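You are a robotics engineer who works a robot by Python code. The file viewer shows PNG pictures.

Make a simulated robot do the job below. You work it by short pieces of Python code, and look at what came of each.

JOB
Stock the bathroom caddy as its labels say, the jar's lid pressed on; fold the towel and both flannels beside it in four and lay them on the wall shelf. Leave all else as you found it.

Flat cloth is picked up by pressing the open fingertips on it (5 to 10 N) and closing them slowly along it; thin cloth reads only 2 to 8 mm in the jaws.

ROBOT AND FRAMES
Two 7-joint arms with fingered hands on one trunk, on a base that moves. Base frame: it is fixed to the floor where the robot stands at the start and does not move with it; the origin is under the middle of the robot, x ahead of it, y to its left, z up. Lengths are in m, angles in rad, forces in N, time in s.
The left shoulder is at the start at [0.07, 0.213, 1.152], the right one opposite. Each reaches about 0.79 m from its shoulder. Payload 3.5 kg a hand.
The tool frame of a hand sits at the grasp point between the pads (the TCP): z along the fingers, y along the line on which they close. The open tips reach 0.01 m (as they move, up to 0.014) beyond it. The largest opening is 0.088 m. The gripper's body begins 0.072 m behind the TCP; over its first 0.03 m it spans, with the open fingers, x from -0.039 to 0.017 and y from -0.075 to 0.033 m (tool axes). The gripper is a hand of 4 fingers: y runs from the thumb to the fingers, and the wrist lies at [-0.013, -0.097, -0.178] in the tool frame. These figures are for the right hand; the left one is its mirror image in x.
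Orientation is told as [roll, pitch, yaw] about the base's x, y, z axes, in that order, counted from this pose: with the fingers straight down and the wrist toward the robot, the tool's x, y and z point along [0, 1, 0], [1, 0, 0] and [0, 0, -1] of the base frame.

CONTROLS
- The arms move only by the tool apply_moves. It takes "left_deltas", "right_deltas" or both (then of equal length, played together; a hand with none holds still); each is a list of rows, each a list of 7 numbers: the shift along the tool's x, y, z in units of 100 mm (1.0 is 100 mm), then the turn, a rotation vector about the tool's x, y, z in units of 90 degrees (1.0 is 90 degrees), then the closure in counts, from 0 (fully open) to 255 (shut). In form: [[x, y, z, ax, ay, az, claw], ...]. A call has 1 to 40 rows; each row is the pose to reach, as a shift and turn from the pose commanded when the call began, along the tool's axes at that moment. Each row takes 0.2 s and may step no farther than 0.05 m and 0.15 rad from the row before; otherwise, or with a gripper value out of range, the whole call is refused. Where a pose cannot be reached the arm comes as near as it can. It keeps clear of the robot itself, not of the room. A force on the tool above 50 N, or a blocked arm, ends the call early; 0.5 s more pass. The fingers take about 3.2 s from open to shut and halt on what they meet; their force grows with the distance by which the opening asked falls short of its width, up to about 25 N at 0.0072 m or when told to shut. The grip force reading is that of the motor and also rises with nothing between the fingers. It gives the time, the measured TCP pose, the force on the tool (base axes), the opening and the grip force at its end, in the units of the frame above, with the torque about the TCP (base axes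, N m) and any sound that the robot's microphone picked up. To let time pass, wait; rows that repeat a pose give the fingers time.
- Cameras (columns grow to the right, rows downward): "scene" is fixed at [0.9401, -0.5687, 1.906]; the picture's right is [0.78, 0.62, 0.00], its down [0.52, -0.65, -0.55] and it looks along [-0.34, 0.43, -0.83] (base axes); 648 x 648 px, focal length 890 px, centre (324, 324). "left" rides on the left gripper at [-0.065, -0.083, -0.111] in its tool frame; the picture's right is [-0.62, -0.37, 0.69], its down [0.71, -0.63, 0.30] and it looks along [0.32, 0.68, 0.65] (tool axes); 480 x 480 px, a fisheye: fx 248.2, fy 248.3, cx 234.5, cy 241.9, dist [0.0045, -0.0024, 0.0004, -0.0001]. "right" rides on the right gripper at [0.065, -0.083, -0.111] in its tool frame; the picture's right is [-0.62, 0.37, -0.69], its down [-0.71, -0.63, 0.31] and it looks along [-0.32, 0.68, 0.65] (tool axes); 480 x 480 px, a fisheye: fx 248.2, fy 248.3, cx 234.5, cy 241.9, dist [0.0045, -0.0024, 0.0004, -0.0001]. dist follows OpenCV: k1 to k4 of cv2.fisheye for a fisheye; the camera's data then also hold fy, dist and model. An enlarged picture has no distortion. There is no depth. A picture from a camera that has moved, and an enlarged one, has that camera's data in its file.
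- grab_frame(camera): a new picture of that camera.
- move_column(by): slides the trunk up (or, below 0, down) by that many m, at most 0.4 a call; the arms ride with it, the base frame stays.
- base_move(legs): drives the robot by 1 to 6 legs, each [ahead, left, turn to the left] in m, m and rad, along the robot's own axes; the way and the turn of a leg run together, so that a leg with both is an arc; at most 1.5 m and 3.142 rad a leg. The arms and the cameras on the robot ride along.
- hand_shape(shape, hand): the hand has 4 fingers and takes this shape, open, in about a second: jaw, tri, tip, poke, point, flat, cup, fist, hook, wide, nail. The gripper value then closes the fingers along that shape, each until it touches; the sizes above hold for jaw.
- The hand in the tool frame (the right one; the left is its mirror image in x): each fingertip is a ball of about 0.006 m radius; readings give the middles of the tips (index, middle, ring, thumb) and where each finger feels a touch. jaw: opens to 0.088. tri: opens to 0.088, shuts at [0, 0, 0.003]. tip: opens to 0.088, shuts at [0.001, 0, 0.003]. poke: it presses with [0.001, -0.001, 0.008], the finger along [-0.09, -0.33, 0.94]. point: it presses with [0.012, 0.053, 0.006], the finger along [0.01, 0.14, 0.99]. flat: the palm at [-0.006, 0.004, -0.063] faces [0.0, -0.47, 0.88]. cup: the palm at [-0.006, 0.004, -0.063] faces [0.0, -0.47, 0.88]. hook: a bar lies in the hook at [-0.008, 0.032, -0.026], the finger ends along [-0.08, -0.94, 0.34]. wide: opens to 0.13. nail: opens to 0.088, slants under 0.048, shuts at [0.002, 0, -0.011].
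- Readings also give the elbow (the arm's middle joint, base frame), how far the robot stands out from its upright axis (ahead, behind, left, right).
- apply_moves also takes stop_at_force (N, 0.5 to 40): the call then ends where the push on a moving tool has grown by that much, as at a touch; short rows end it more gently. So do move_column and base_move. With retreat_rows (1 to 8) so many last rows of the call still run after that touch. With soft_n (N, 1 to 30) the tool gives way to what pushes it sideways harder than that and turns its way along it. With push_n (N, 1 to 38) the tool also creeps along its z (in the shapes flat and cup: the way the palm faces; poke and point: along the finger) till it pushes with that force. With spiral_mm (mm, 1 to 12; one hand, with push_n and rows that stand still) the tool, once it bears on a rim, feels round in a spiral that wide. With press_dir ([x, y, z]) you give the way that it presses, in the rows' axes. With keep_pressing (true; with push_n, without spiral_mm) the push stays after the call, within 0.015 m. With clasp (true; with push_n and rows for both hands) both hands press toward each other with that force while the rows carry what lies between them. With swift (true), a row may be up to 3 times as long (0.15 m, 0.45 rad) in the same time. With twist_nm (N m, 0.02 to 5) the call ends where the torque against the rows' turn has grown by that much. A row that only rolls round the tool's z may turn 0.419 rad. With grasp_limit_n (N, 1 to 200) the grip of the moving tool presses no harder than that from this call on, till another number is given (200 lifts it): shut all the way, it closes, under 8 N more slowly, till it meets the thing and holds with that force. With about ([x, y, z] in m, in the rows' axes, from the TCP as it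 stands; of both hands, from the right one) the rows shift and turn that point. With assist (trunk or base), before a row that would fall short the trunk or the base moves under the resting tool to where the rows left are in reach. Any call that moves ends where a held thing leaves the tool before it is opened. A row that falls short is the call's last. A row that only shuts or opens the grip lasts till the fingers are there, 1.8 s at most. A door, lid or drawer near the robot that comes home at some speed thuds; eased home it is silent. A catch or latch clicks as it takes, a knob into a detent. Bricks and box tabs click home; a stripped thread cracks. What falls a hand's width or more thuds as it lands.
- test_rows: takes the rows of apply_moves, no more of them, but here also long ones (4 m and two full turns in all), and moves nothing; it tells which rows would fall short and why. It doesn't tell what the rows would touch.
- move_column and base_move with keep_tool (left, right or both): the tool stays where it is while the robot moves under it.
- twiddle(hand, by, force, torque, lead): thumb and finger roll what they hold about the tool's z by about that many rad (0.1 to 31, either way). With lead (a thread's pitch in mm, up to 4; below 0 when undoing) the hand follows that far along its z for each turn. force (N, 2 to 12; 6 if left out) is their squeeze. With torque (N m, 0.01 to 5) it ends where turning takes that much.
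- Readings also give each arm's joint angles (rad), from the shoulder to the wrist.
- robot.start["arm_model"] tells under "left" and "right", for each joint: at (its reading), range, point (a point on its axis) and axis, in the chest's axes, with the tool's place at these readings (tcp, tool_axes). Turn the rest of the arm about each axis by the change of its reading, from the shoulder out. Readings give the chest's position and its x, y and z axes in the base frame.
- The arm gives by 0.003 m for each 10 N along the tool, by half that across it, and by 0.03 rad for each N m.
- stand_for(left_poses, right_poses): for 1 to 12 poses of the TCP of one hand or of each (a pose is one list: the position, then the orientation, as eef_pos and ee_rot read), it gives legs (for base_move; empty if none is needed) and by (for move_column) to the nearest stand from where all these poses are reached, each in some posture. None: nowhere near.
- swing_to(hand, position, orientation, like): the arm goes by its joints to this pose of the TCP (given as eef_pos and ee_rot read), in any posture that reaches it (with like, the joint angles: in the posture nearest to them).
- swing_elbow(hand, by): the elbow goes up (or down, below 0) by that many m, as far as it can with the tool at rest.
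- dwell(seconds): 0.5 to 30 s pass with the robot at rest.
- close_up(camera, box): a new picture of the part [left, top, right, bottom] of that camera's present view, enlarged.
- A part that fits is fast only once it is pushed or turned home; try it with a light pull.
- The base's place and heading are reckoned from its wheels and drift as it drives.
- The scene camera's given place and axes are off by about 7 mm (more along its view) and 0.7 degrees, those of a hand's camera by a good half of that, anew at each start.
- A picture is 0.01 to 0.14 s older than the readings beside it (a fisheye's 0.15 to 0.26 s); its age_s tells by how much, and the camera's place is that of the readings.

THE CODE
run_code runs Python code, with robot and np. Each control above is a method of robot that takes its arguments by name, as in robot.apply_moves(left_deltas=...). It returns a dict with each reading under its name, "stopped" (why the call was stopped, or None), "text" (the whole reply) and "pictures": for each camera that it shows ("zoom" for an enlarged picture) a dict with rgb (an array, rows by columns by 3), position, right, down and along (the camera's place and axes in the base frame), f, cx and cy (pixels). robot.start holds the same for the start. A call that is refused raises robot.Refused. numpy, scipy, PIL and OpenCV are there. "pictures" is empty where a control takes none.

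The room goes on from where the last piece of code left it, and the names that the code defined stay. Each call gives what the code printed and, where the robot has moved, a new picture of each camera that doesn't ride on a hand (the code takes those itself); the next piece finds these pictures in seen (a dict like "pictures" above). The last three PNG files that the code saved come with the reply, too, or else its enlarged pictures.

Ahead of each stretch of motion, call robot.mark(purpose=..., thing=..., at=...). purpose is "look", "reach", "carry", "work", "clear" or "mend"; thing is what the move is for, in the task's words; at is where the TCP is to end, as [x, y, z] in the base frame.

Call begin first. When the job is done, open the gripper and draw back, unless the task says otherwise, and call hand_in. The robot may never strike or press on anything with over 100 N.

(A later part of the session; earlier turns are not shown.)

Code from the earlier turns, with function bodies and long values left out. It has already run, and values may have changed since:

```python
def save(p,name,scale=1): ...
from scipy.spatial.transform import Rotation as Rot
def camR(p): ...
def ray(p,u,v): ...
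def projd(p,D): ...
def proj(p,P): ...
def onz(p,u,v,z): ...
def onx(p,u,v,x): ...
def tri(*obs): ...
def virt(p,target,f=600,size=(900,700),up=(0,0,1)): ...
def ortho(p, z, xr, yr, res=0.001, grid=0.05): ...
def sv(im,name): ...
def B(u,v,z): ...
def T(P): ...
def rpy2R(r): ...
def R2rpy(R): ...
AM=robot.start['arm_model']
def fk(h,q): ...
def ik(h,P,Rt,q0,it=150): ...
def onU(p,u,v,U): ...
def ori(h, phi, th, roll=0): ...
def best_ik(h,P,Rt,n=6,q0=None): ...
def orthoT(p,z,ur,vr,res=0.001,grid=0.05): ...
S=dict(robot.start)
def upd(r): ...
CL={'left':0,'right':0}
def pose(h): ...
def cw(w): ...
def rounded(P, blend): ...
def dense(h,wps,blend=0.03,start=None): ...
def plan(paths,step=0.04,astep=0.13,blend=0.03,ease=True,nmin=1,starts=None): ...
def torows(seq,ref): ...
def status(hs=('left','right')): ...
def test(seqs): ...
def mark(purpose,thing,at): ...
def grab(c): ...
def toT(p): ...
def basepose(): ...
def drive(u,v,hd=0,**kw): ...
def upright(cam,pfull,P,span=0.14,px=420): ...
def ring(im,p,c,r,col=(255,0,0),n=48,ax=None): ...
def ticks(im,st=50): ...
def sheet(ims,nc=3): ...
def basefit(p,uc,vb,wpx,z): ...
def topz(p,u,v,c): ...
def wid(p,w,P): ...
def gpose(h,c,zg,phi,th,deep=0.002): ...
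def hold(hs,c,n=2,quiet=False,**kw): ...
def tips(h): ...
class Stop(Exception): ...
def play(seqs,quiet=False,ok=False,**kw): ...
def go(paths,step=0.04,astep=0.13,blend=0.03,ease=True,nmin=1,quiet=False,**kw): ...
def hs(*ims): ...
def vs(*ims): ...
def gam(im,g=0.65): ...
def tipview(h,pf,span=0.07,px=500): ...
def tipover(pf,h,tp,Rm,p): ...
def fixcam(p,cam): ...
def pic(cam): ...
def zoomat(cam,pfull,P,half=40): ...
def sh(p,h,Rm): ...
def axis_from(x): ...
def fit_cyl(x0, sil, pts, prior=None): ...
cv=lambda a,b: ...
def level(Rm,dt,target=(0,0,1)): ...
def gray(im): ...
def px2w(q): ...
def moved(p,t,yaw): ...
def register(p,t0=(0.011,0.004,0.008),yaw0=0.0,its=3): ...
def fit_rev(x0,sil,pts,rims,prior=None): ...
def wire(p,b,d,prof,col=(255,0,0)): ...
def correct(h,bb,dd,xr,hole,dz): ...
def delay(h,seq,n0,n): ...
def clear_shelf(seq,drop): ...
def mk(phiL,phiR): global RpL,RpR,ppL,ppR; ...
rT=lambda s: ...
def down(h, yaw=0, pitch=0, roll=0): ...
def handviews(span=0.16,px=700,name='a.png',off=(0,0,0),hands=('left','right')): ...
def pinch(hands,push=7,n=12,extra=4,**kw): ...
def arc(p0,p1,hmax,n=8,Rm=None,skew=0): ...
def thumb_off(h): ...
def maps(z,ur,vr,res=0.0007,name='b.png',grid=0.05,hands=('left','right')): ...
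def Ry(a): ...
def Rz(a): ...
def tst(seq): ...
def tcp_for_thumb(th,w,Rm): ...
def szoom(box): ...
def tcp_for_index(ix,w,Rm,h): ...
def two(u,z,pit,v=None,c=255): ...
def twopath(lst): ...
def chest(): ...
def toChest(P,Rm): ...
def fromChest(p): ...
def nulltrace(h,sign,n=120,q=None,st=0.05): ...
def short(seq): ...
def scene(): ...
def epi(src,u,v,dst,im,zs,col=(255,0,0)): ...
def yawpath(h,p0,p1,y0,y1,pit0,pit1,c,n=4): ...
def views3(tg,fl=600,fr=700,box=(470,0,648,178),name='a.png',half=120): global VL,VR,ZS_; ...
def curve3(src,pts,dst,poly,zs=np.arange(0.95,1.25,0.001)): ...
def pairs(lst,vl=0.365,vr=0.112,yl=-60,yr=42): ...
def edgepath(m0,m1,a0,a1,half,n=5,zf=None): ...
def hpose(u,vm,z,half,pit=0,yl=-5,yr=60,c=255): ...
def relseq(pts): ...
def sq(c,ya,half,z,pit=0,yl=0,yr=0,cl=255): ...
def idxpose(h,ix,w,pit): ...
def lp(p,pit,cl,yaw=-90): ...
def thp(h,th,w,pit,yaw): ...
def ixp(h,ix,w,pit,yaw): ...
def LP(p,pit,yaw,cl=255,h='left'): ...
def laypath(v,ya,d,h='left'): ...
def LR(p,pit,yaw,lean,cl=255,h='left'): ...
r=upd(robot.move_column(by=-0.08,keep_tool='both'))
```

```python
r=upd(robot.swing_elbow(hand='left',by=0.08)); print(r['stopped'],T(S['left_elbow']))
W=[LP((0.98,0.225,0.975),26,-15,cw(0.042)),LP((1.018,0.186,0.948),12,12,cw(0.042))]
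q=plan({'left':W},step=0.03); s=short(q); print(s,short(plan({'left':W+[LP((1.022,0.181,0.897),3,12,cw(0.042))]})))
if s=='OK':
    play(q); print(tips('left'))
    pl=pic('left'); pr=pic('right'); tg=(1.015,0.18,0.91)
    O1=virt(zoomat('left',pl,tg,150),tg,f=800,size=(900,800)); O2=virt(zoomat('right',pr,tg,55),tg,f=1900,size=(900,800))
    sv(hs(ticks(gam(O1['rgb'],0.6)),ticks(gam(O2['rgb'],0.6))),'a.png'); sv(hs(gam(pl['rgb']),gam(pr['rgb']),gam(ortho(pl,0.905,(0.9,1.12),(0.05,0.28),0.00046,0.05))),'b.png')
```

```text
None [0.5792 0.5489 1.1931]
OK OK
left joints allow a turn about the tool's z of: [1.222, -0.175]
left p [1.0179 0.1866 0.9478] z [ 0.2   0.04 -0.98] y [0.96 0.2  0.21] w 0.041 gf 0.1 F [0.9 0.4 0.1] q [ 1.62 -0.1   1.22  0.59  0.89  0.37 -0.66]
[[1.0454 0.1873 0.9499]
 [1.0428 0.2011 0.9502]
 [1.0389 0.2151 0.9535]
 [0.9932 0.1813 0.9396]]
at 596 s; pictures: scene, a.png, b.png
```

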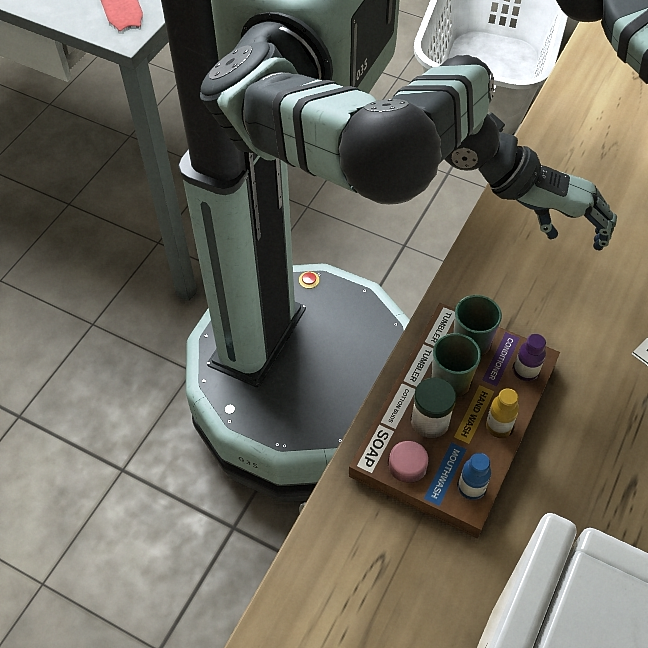

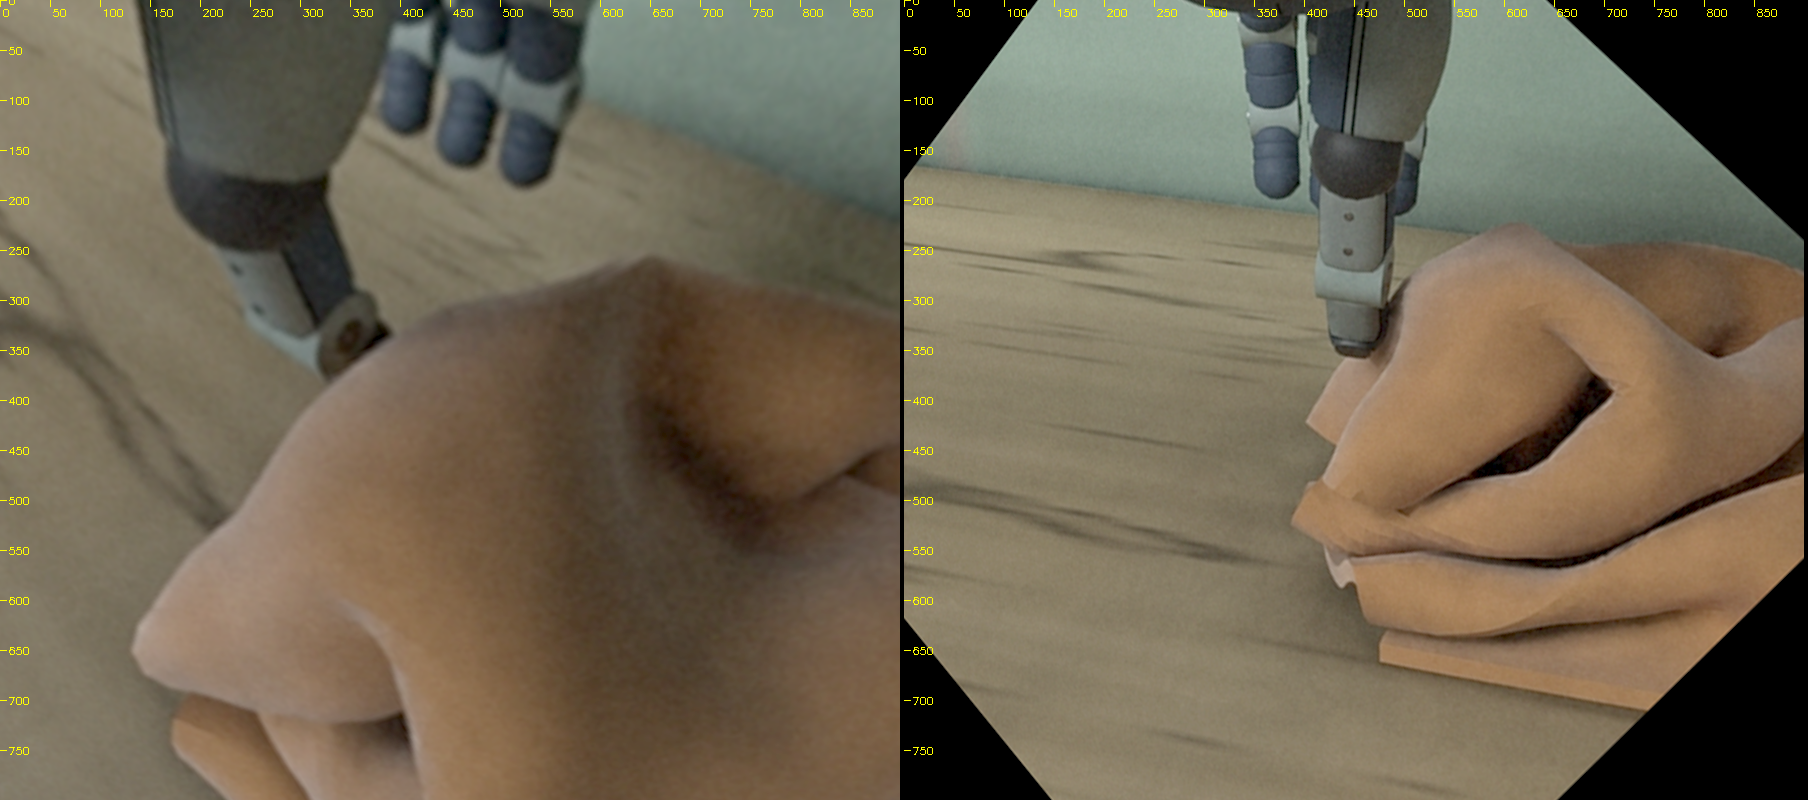

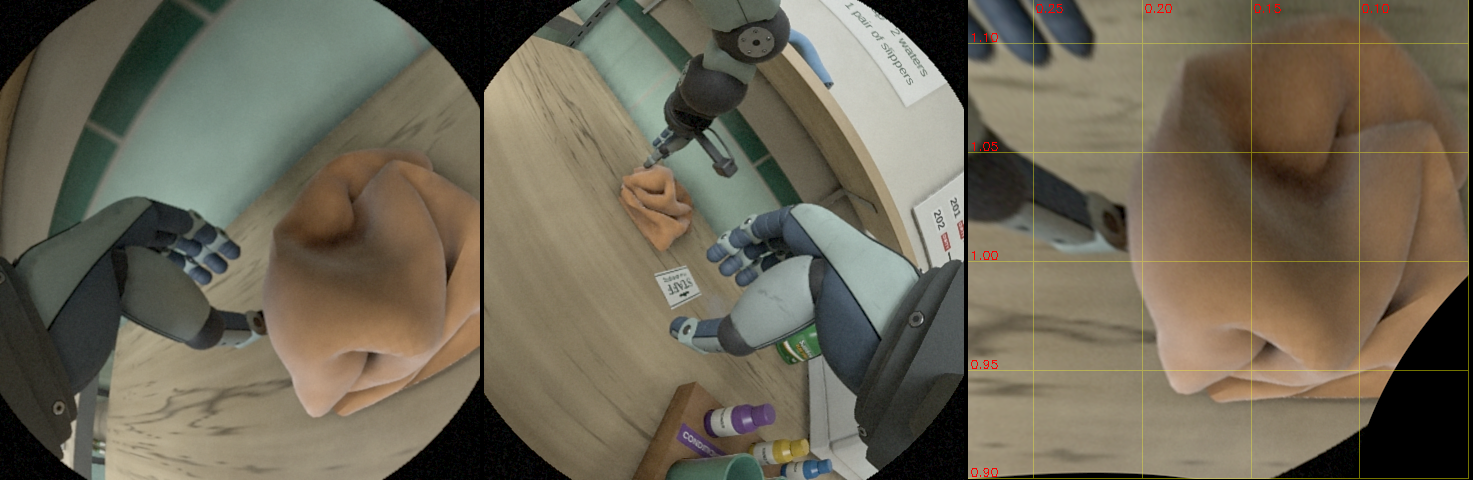

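```python
W=[LP((1.02,0.180,0.93),4,12,cw(0.042)),LP((1.021,0.179,0.908),0,12,cw(0.042))]
q=plan({'left':W},step=0.012); s=short(q); print(s,short(plan({'left':W+[LP((1.021,0.179,0.897),0,12,cw(0.042))]})))
if s=='OK':
    play(q); hold('left',CL['left'],5,push_n=5); print(tips('left'))
    pr=pic('right'); tg=(1.015,0.18,0.91)
    O2=virt(zoomat('right',pr,tg,55),tg,f=1900,size=(900,800))
    pinch(['left'],push=5,n=9)
    pr=pic('right'); pl=pic('left'); O3=virt(zoomat('right',pr,tg,55),tg,f=1900,size=(900,800))
    sv(hs(ticks(gam(O2['rgb'],0.6)),ticks(gam(O3['rgb'],0.6))),'a.png'); sv(hs(gam(pl['rgb']),gam(pr['rgb'])),'b.png')
```

```text
left hand would fall short: row 5.. (row 5..: the arm is stretched /6 left hand would fall short: row 2.. (row 2..: the arm is stretched /2
at 596 s; pictures: scene
```

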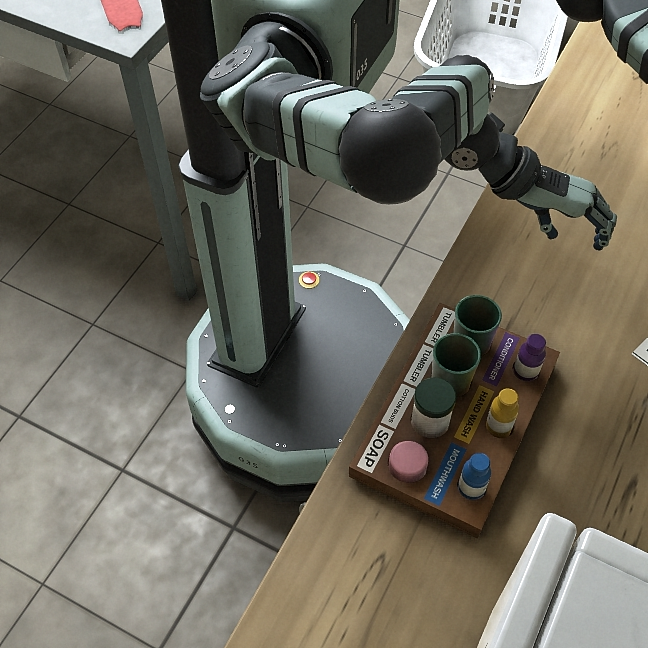

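```python
W=[LR((1.02,0.180,0.93),7,10,-4,cw(0.042)),LR((1.021,0.179,0.908),4,10,-4,cw(0.042))]
q=plan({'left':W},step=0.012); s=short(q); s2=short(plan({'left':W+[LR((1.021,0.179,0.897),4,10,-4,cw(0.042))]})); print(s,s2)
if s=='OK' and s2=='OK':
    play(q); hold('left',CL['left'],5,push_n=5); print(tips('left'))
    pr=pic('right'); tg=(1.015,0.18,0.91)
    O2=virt(zoomat('right',pr,tg,55),tg,f=1900,size=(900,800))
    pinch(['left'],push=5,n=9)
    pr=pic('right'); pl=pic('left'); O3=virt(zoomat('right',pr,tg,55),tg,f=1900,size=(900,800))
    sv(hs(ticks(gam(O2['rgb'],0.6)),ticks(gam(O3['rgb'],0.6))),'a.png'); sv(hs(gam(pl['rgb']),gam(pr['rgb'])),'b.png')
```

```text
OK OK
left joints allow a turn about the tool's z of: [0.349, -0.175]
left p [1.0206 0.1794 0.9091] z [ 0.09 -0.05 -0.99] y [0.98 0.18 0.08] w 0.041 gf 0.1 F [ 1.  -0.1  0.4] q [ 1.42 -0.19  1.98  0.15  0.64  0.59 -1.51]
left p [1.0211 0.1784 0.9002] z [ 0.09 -0.05 -1.  ] y [0.98 0.18 0.07] w 0.041 gf 0.2 F [ 1.2 -0.3  3.1] q [ 1.38 -0.18  2.1   0.16  0.56  0.65 -1.65]
[[1.0485 0.1779 0.899 ]
 [1.0465 0.1919 0.8983]
 [1.0436 0.2063 0.9007]
 [0.9953 0.1736 0.8955]]
left [[-0.0068, 0.01, 0.0029], [0.0086, 0.0084, 0.0014], [0.0231, 0.0053, 0.0001], [-0.0016, -0.0021, -0.0002]] [[-0.0025, 0.0118, 0.009], [0.0133, 0.0044, 0.0078], [0.0257, 0.0035, 0.0059], None]
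None
left p [1.0228 0.1786 0.8964] z [ 0.09 -0.05 -0.99] y [0.98 0.18 0.08] w 0.0067 gf 25.3 F [ 1.7 -0.1  5.2] q [ 1.36 -0.18  2.15  0.16  0.5   0.67 -1.72]
at 606 s; pictures: scene, a.png, b.png
```

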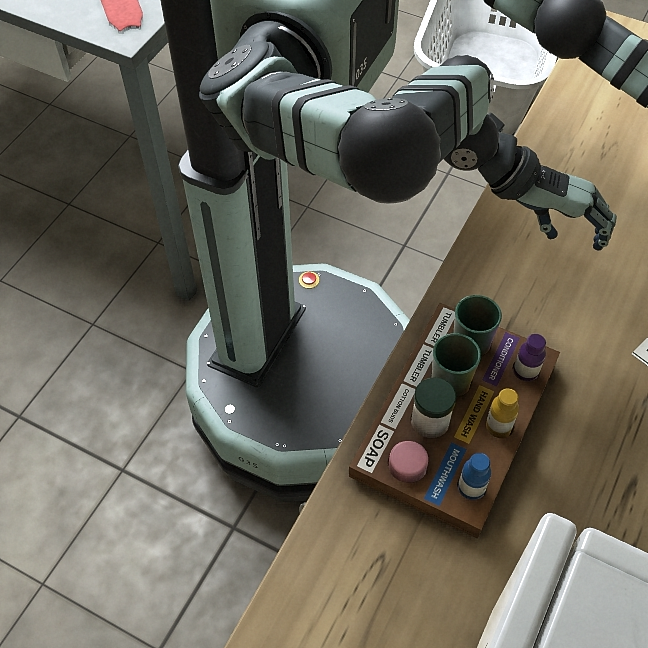

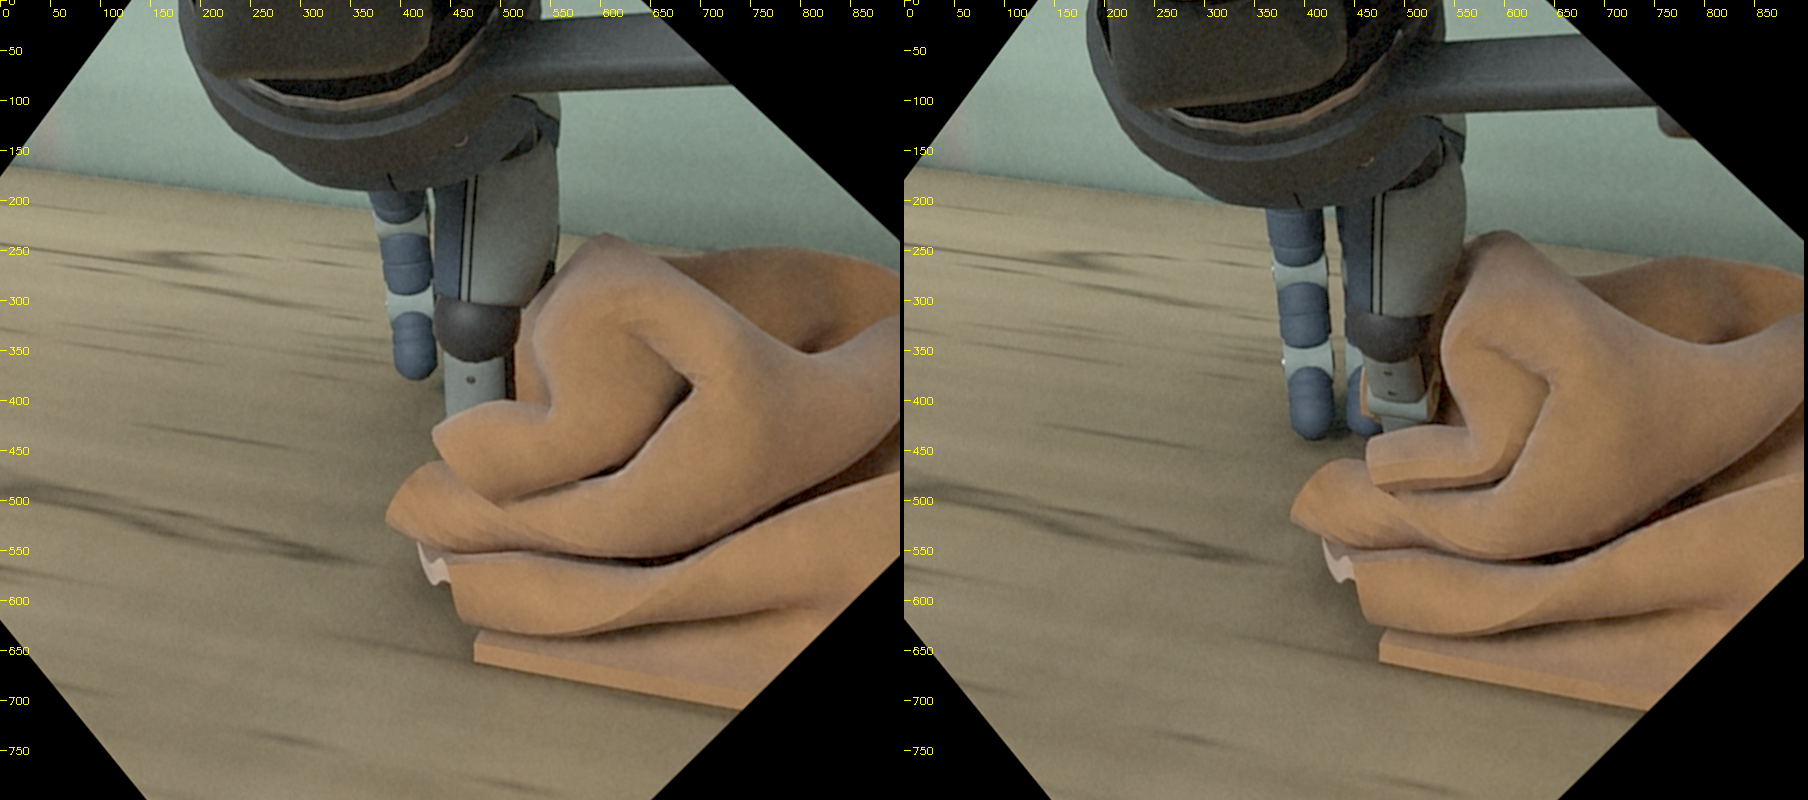

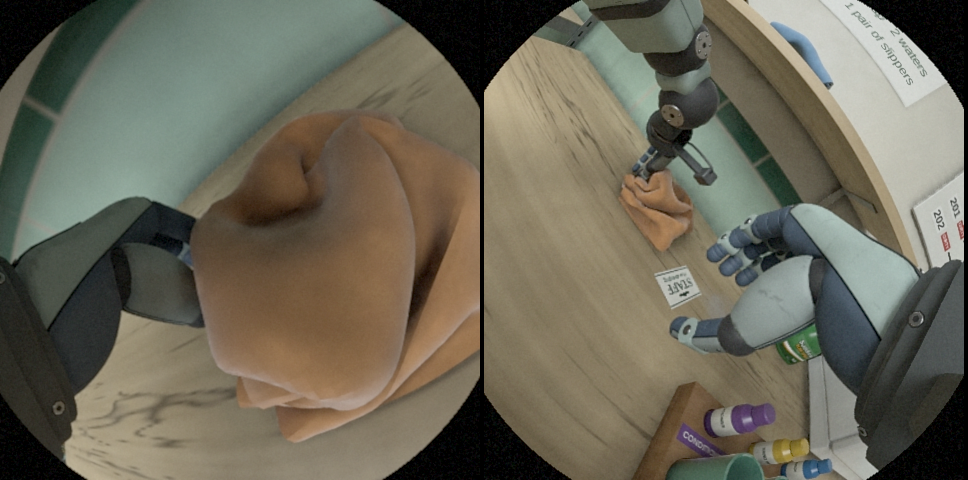

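```python
W=[LR((1.015,0.185,0.935),14,8,-2,255),LP((0.995,0.225,0.98),30,0,255),LP((0.965,0.275,1.01),40,-8,255)]
q=plan({'left':W},step=0.025); s=short(q); print(s)
if s=='OK':
    mark('work','orange flannel',W[-1][0]); play(q)
    pl=pic('left'); pr=pic('right'); tg=(0.98,0.19,0.94)
    O1=virt(zoomat('left',pl,tg,150),tg,f=700,size=(900,800)); O2=virt(zoomat('right',pr,tg,90),tg,f=1200,size=(900,800))
    sv(hs(ticks(gam(O1['rgb'],0.6)),ticks(gam(O2['rgb'],0.6))),'a.png'); sv(hs(gam(pl['rgb']),gam(pr['rgb'])),'b.png')
```

```text
OK
left joints allow a turn about the tool's z of: [3.665, -2.618]
left p [0.9651 0.2746 1.0065] z [ 0.63 -0.09 -0.77] y [ 0.77 -0.11  0.63] w 0.0058 gf 24.8 F [2.1 0.8 0.7] q [ 1.65  0.72  1.13  1.7  -0.04  0.81 -1.3 ]
at 609 s; pictures: scene, a.png, b.png
```

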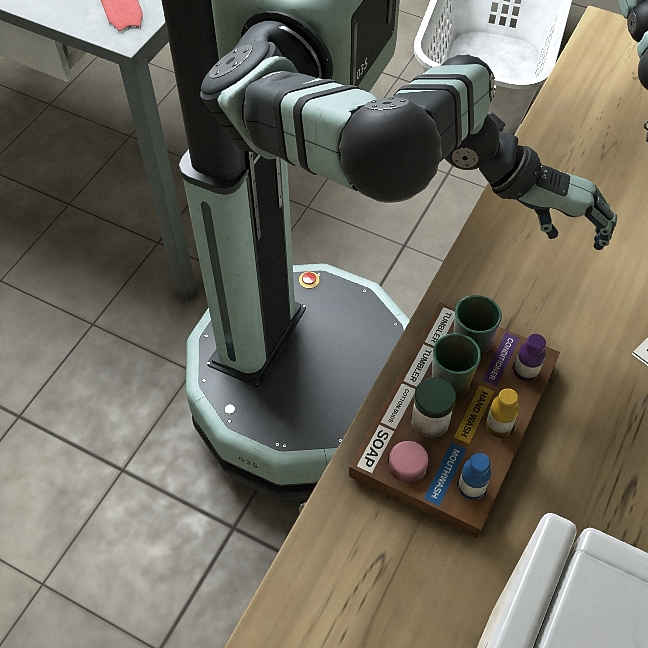

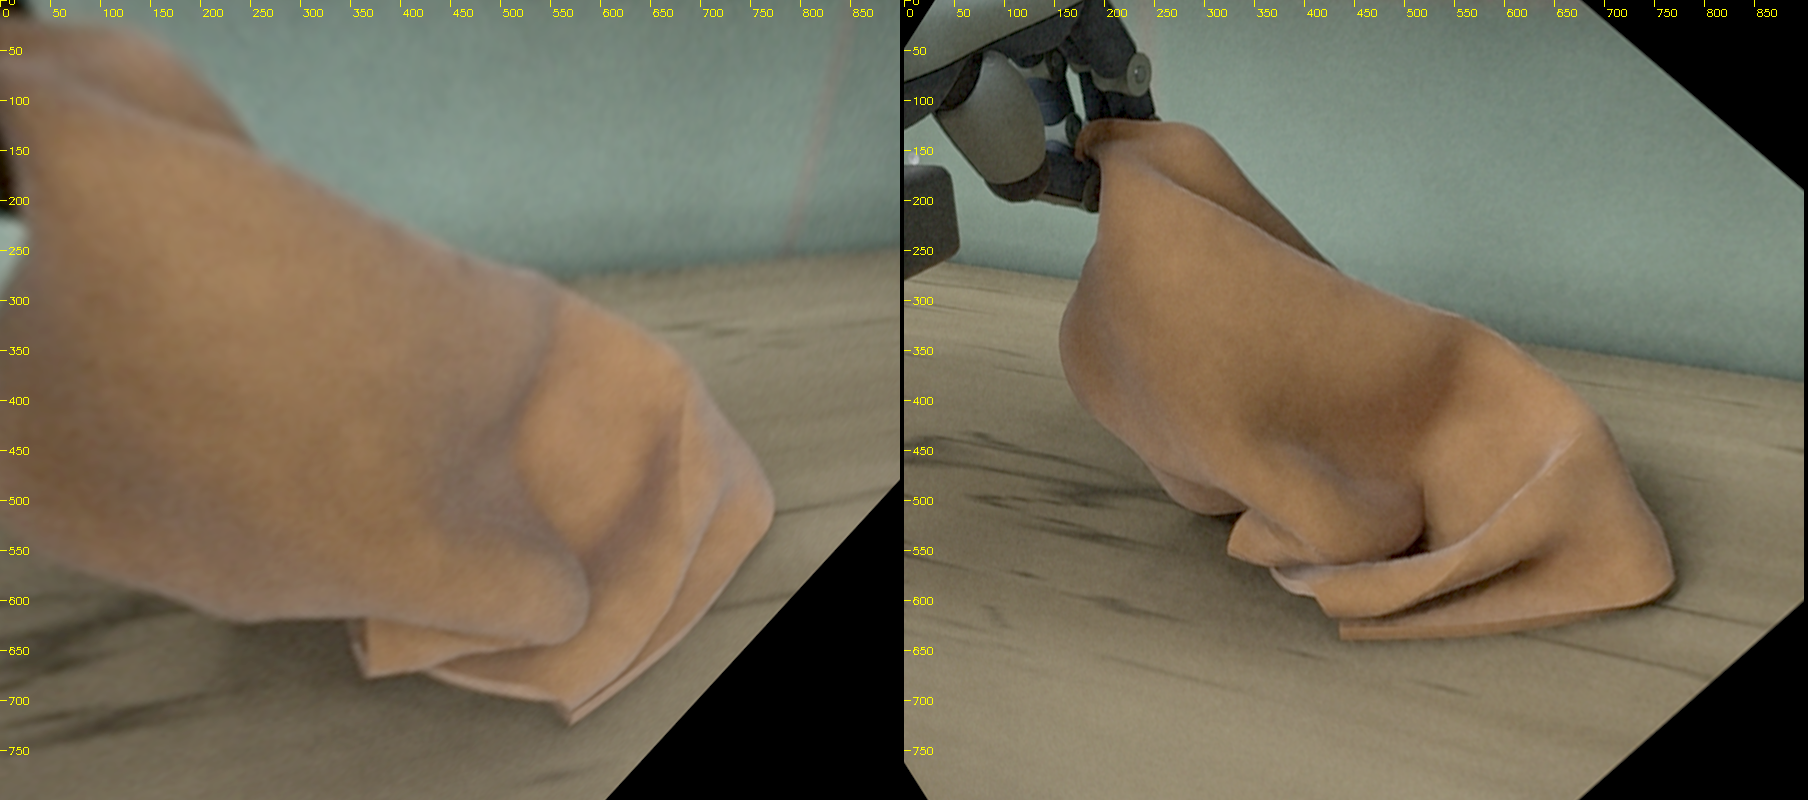

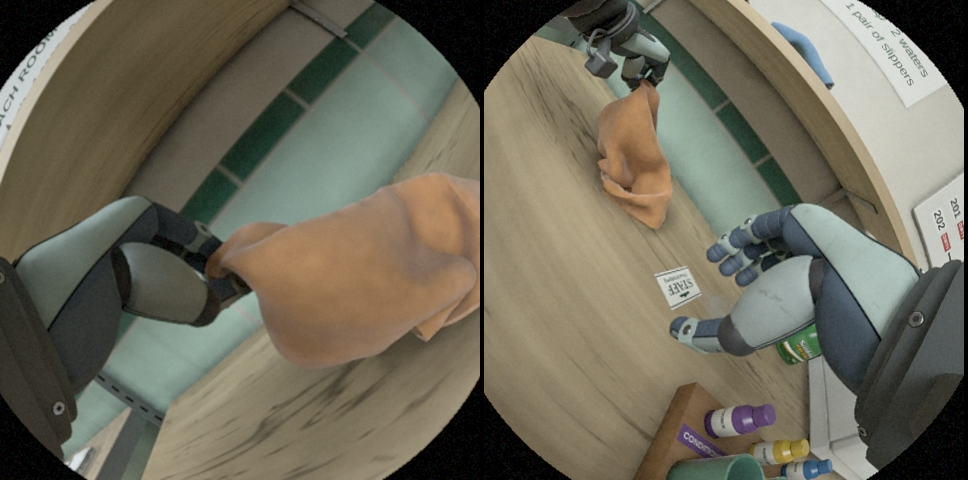

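```python
W=[LP((0.89,0.285,1.05),42,-10,255),LP((0.85,0.30,1.115),45,-12,255)]
q=plan({'left':W},step=0.025); s=short(q); print(s)
def look2(tg,fl=600,fr=900,hl=170,hr=130):
    global O1,O2,pl,pr
    pl=pic('left'); pr=pic('right')
    O1=virt(zoomat('left',pl,tg,hl),tg,f=fl,size=(900,800)); O2=virt(zoomat('right',pr,tg,hr),tg,f=fr,size=(900,800))
    sv(hs(ticks(gam(O1['rgb'],0.6)),ticks(gam(O2['rgb'],0.6))),'a.png'); sv(hs(gam(pl['rgb']),gam(pr['rgb'])),'b.png')
if s=='OK':
    mark('work','orange flannel',W[-1][0]); play(q); look2((0.88,0.26,0.99),500,800)
```

```text
OK
left joints allow a turn about the tool's z of: [3.142, -0.175]
left p [0.8491 0.3016 1.1143] z [ 0.69 -0.15 -0.7 ] y [ 0.69 -0.15  0.71] w 0.0058 gf 25.1 F [2.5 0.5 0.9] q [ 1.88  1.12  1.2   2.28  0.12  0.9  -1.32]
at 613 s; pictures: scene, a.png, b.png
```

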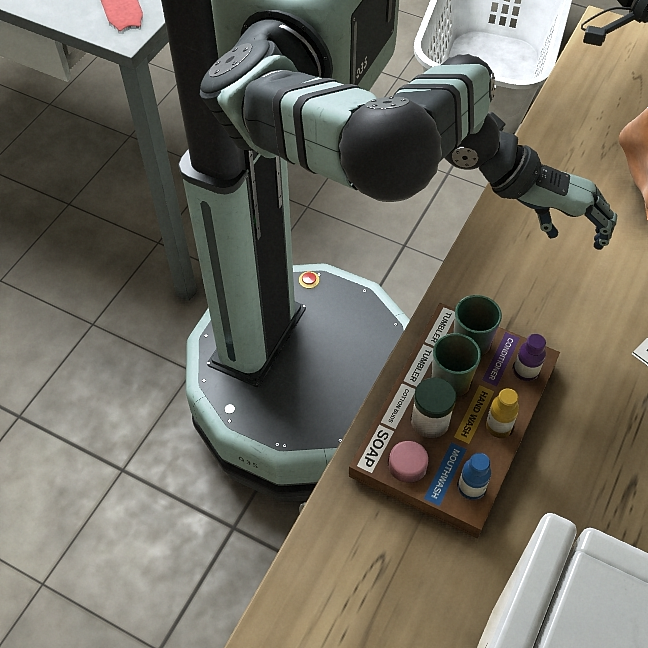

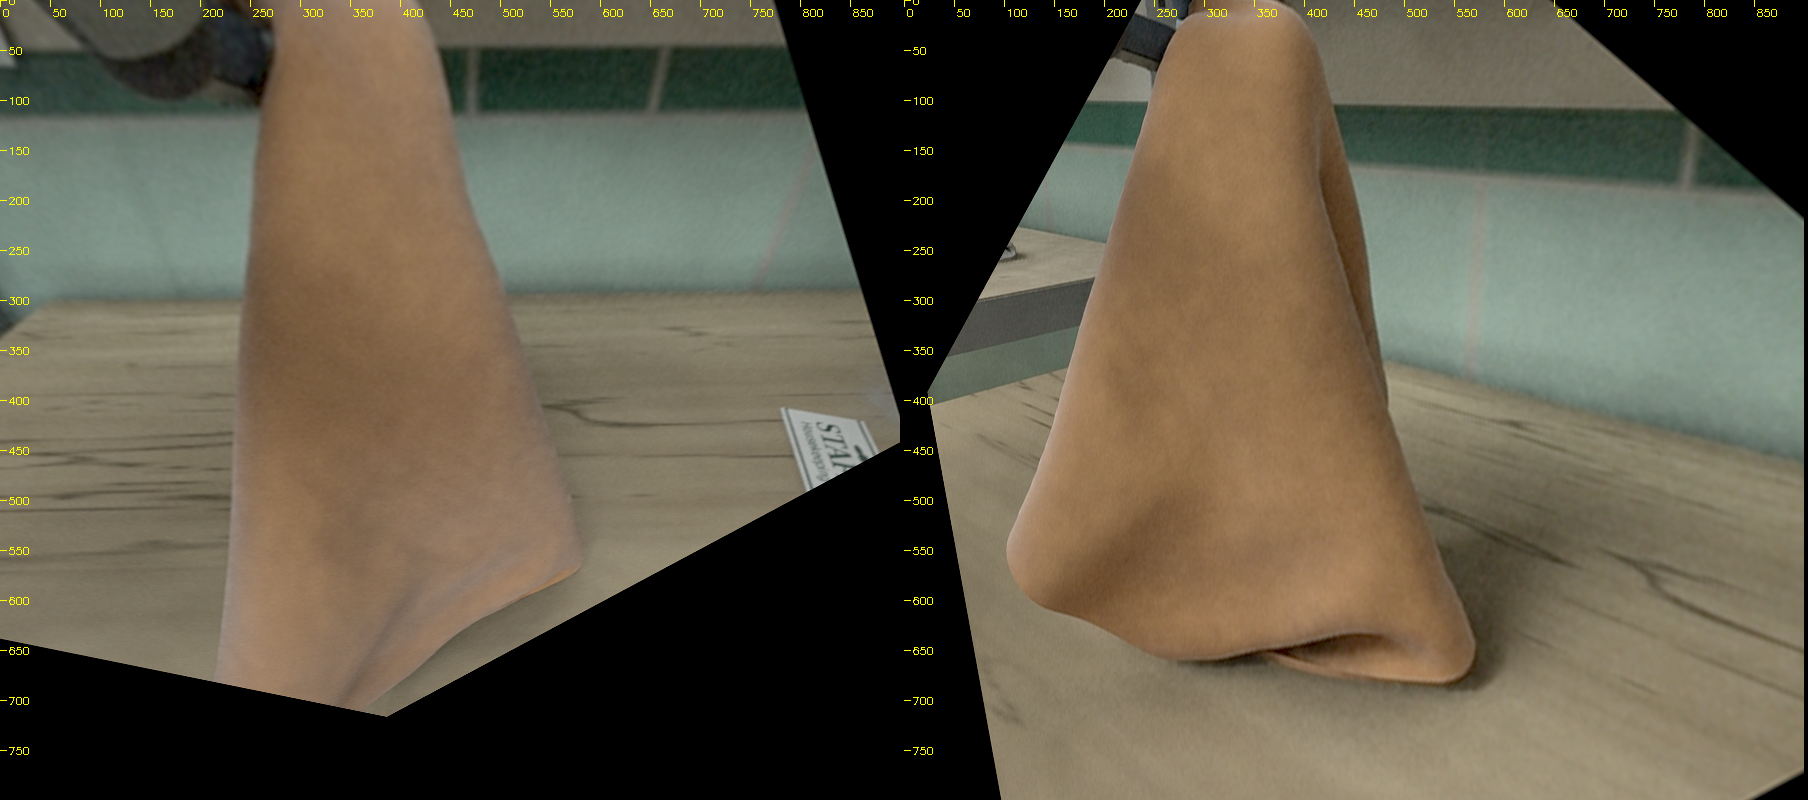

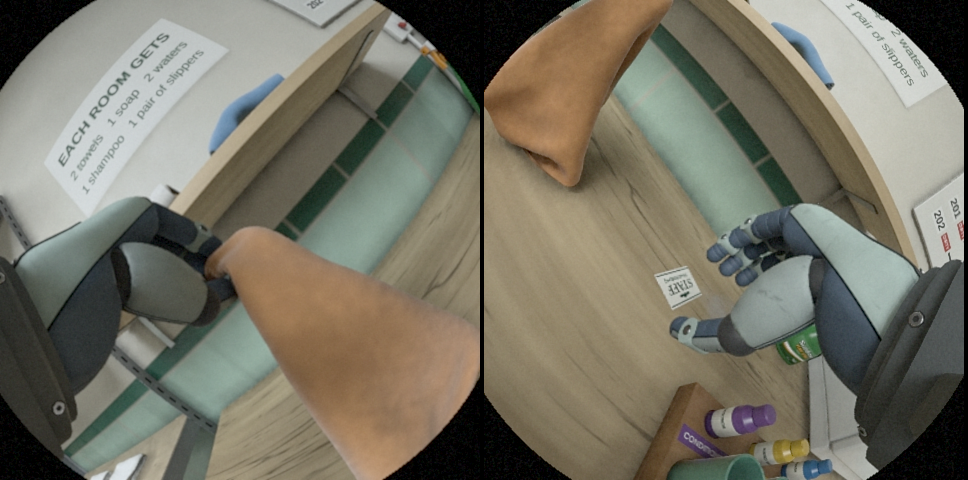

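```python
o=np.array([0,0,-0.08])   # as if the trunk were 8 cm higher
for ya in (-100,-120,-140):
  for pit in (15,30,45):
    W=[LP(o+(0.82,0.28,1.25),(45+pit)/2,ya/2,255),LP(o+(0.79,0.25,1.28),pit,ya,255),LP(o+(0.82,0.24,1.22),pit,ya,255),LP(o+(0.74,0.36,1.05),pit*0.6,ya,255),LP(o+(0.68,0.45,0.94),0,ya,255)]
    q=plan({'left':W}); print(ya,pit,short(q))
```

```text
-100 15 OK
-100 30 OK
-100 45 OK
-120 15 OK
-120 30 OK
-120 45 OK
-140 15 OK
-140 30 left hand would fall short: row 18.. (row 18..: the arm would meet the robot's body /30
-140 45 left hand would fall short: row 17.. (row 17..: the arm would meet the robot's body /30
at 613 s; pictures: scene
```

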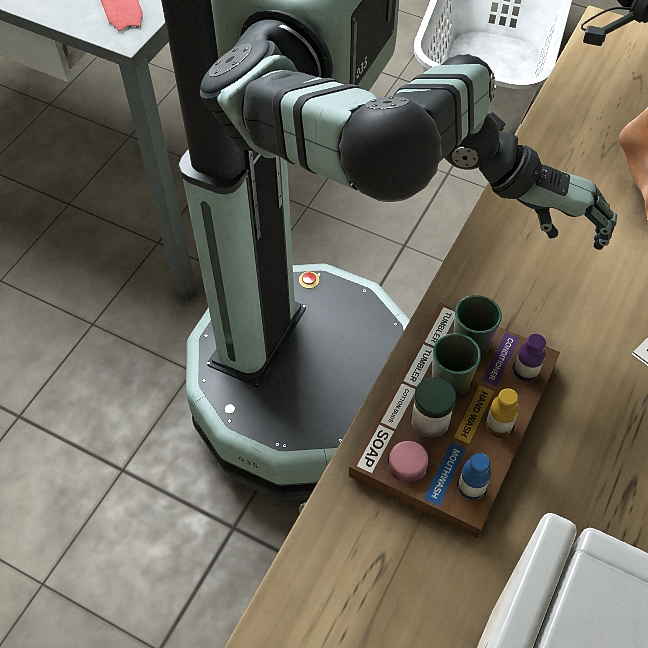

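```python
mark('work','orange flannel',(0.78,0.25,1.27))
r=upd(robot.move_column(by=0.08)); print(r['stopped'])
W=[LP((0.81,0.28,1.25),33,-60,255),LP((0.775,0.25,1.275),20,-120,255)]
q=plan({'left':W},astep=0.14); s=short(q); print(s)
if s=='OK':
    play(q); look2((0.775,0.25,1.08),450,450,200,220)
    zz=szoom((470,0,648,260)); sv(ticks(gam(zz['rgb'],0.6)),'c.png')
```

```text
None
OK
left joints allow a turn about the tool's z of: [0.524, -3.316]
left p [0.7741 0.2489 1.276 ] z [-0.17 -0.29 -0.94] y [-0.47 -0.82  0.34] w 0.0051 gf 25.3 F [ 1.3 -1.1  0.5] q [ 2.22  0.54  0.96  1.2   0.31 -1.6  -1.9 ]
at 622 s; pictures: scene, a.png, b.png, c.png
```

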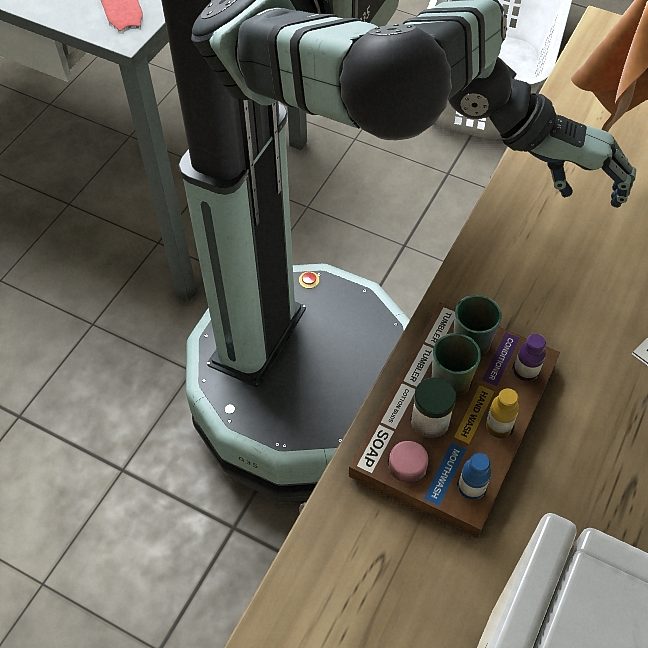

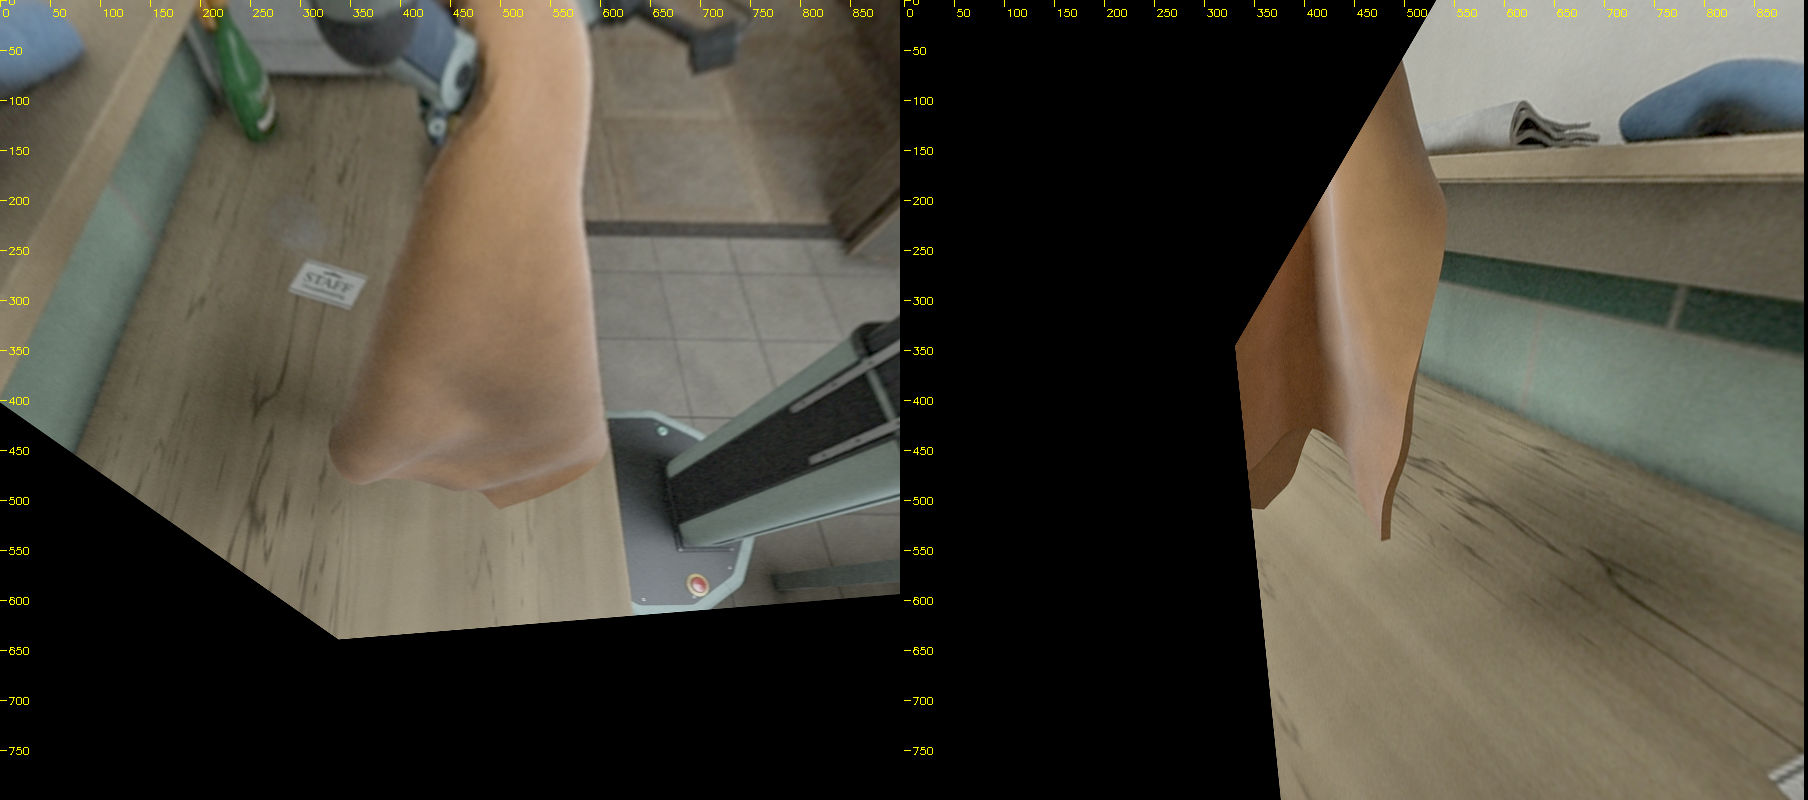

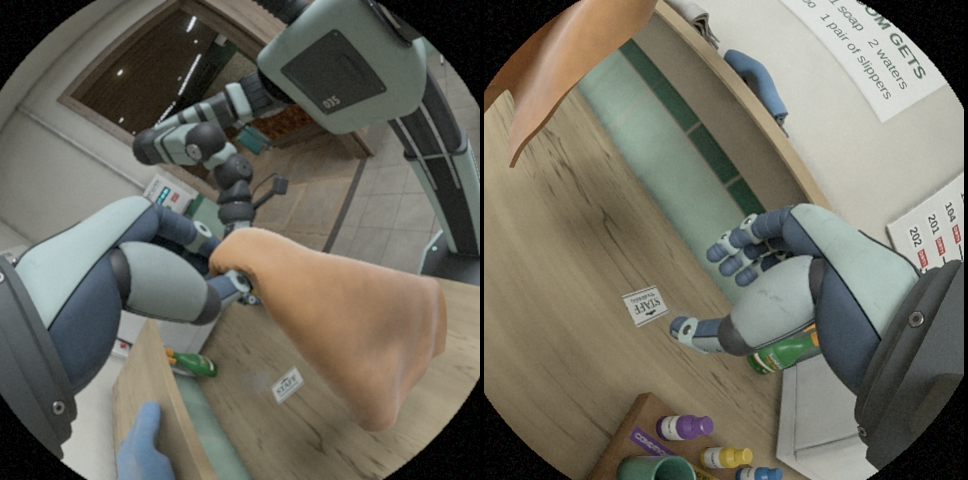

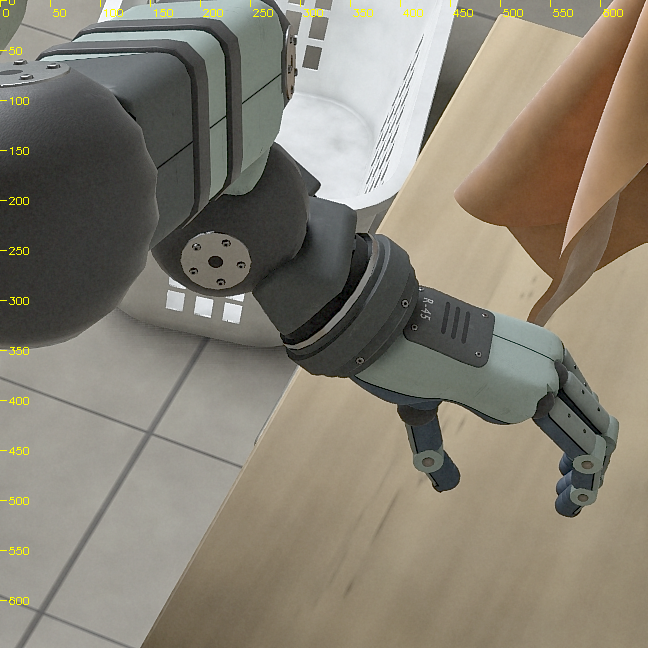

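```python
print('c1',tri((O2,481,540),(zz,530,328)))
print('c2',tri((O2,356,508),(O1,500,508)))
print('c2b',tri((O2,356,508),(zz,556,283)))
print('fold near',tri((O1,606,440),(zz,455,195)))
print('fold R',tri((O2,542,215),(zz,562,252)))
print(pr['position'],pl['position'],zz['position'])
z2=szoom((560,0,648,140)); 
tg=(0.76,0.22,1.05)
O3=virt(zoomat('right',pr,tg,100),tg,f=800,size=(700,800))
sv(hs(ticks(gam(z2['rgb'],0.55)),ticks(gam(O3['rgb'],0.55))),'a.png')
```

```text
c1 (array([0.7336, 0.1788, 1.0544]), [0.0017, 0.0017])
c2 (array([0.7355, 0.3016, 0.9923]), [0.0005, 0.0005])
c2b (array([0.7307, 0.29  , 0.9985]), [0.0029, 0.0029])
fold near (array([0.6647, 0.2669, 1.0502]), [0.001, 0.001])
fold R (array([0.7319, 0.1391, 1.1677]), [0.02, 0.02])
[0.6302 0.0714 1.1874] [0.7753 0.3797 1.3462] [ 0.8098 -0.757   1.899 ]
at 622 s; pictures: a.png
```

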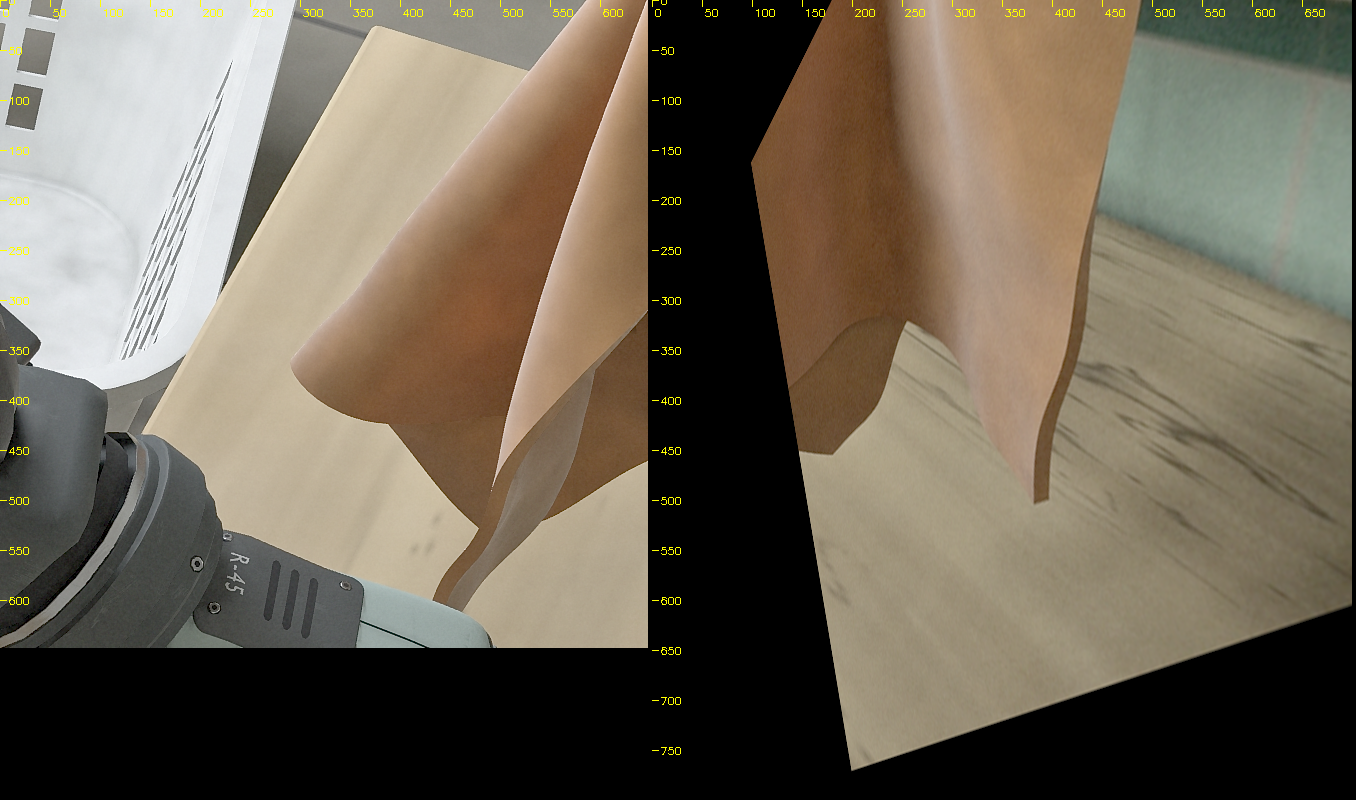

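```python
def RR(p,lean,yaw=0,pit=0,cl=255): return LR(p,pit,yaw,lean,cl,'right')
print(RR((0,0,0),60)[1].round(2))
for le in (45,60,75):
  for ya in (0,-15):
    W=[RR((0.745,0.08,1.115),le*0.6,ya,8,cw(0.05)),RR((0.738,0.135,1.10),le,ya,0,cw(0.05)),RR((0.738,0.20,1.075),le,ya,0,cw(0.05)),RR((0.75,0.10,1.17),le*0.6,ya,10,255),RR((0.78,0.08,1.25),20,10,20,255)]
    print(le,ya,short(plan({'right':W})))
```

```text
[[ 0.    1.    0.  ]
 [ 0.5   0.    0.87]
 [ 0.87  0.   -0.5 ]]
45 0 OK
45 -15 OK
60 0 OK
60 -15 OK
75 0 OK
75 -15 OK
at 622 s; pictures: scene
```

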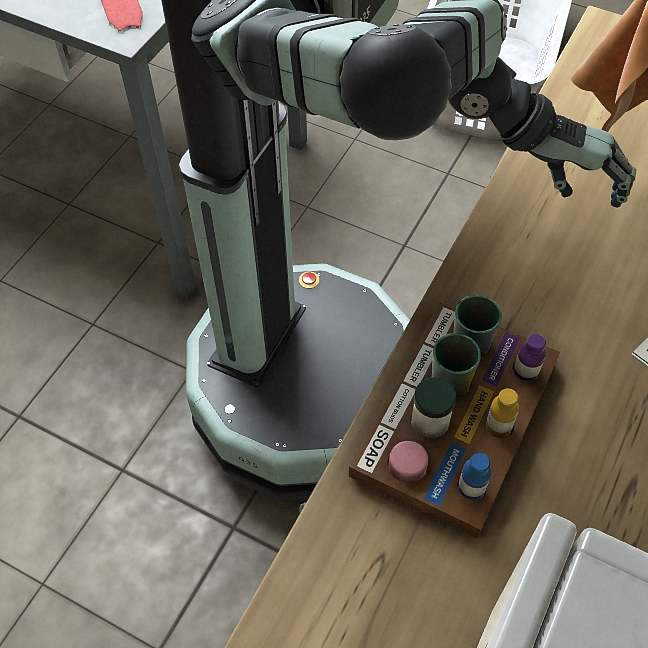

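```python
W=[RR((0.745,0.075,1.11),42,0,8,cw(0.05)),RR((0.738,0.135,1.088),75,0,0,cw(0.05))]
q=plan({'right':W},astep=0.14); s=short(q); print(s)
if s=='OK':
    mark('reach','orange flannel',(0.738,0.2,1.072)); play(q)
    pr=pic('right'); tg=(0.738,0.19,1.08)
    O2=virt(zoomat('right',pr,tg,150),tg,f=700,size=(800,800)); zz=szoom((548,50,648,190))
    sv(hs(ticks(gam(O2['rgb'],0.6)),ticks(gam(zz['rgb'],0.55)),gam(pr['rgb'])),'a.png'); print(O2['position'])
```

```text
OK
right joints allow a turn about the tool's z of: [4.189, -3.665]
right p [0.7387 0.1345 1.0876] z [ 0.    0.97 -0.26] y [ 1. -0.  0.] w 0.0483 gf 0.1 F [-1.1 -2.4 -1.3] q [ 1.37  0.94  1.18  2.2  -0.32  0.34 -0.54]
[0.6577 0.0441 1.1771]
at 626 s; pictures: scene, a.png
```

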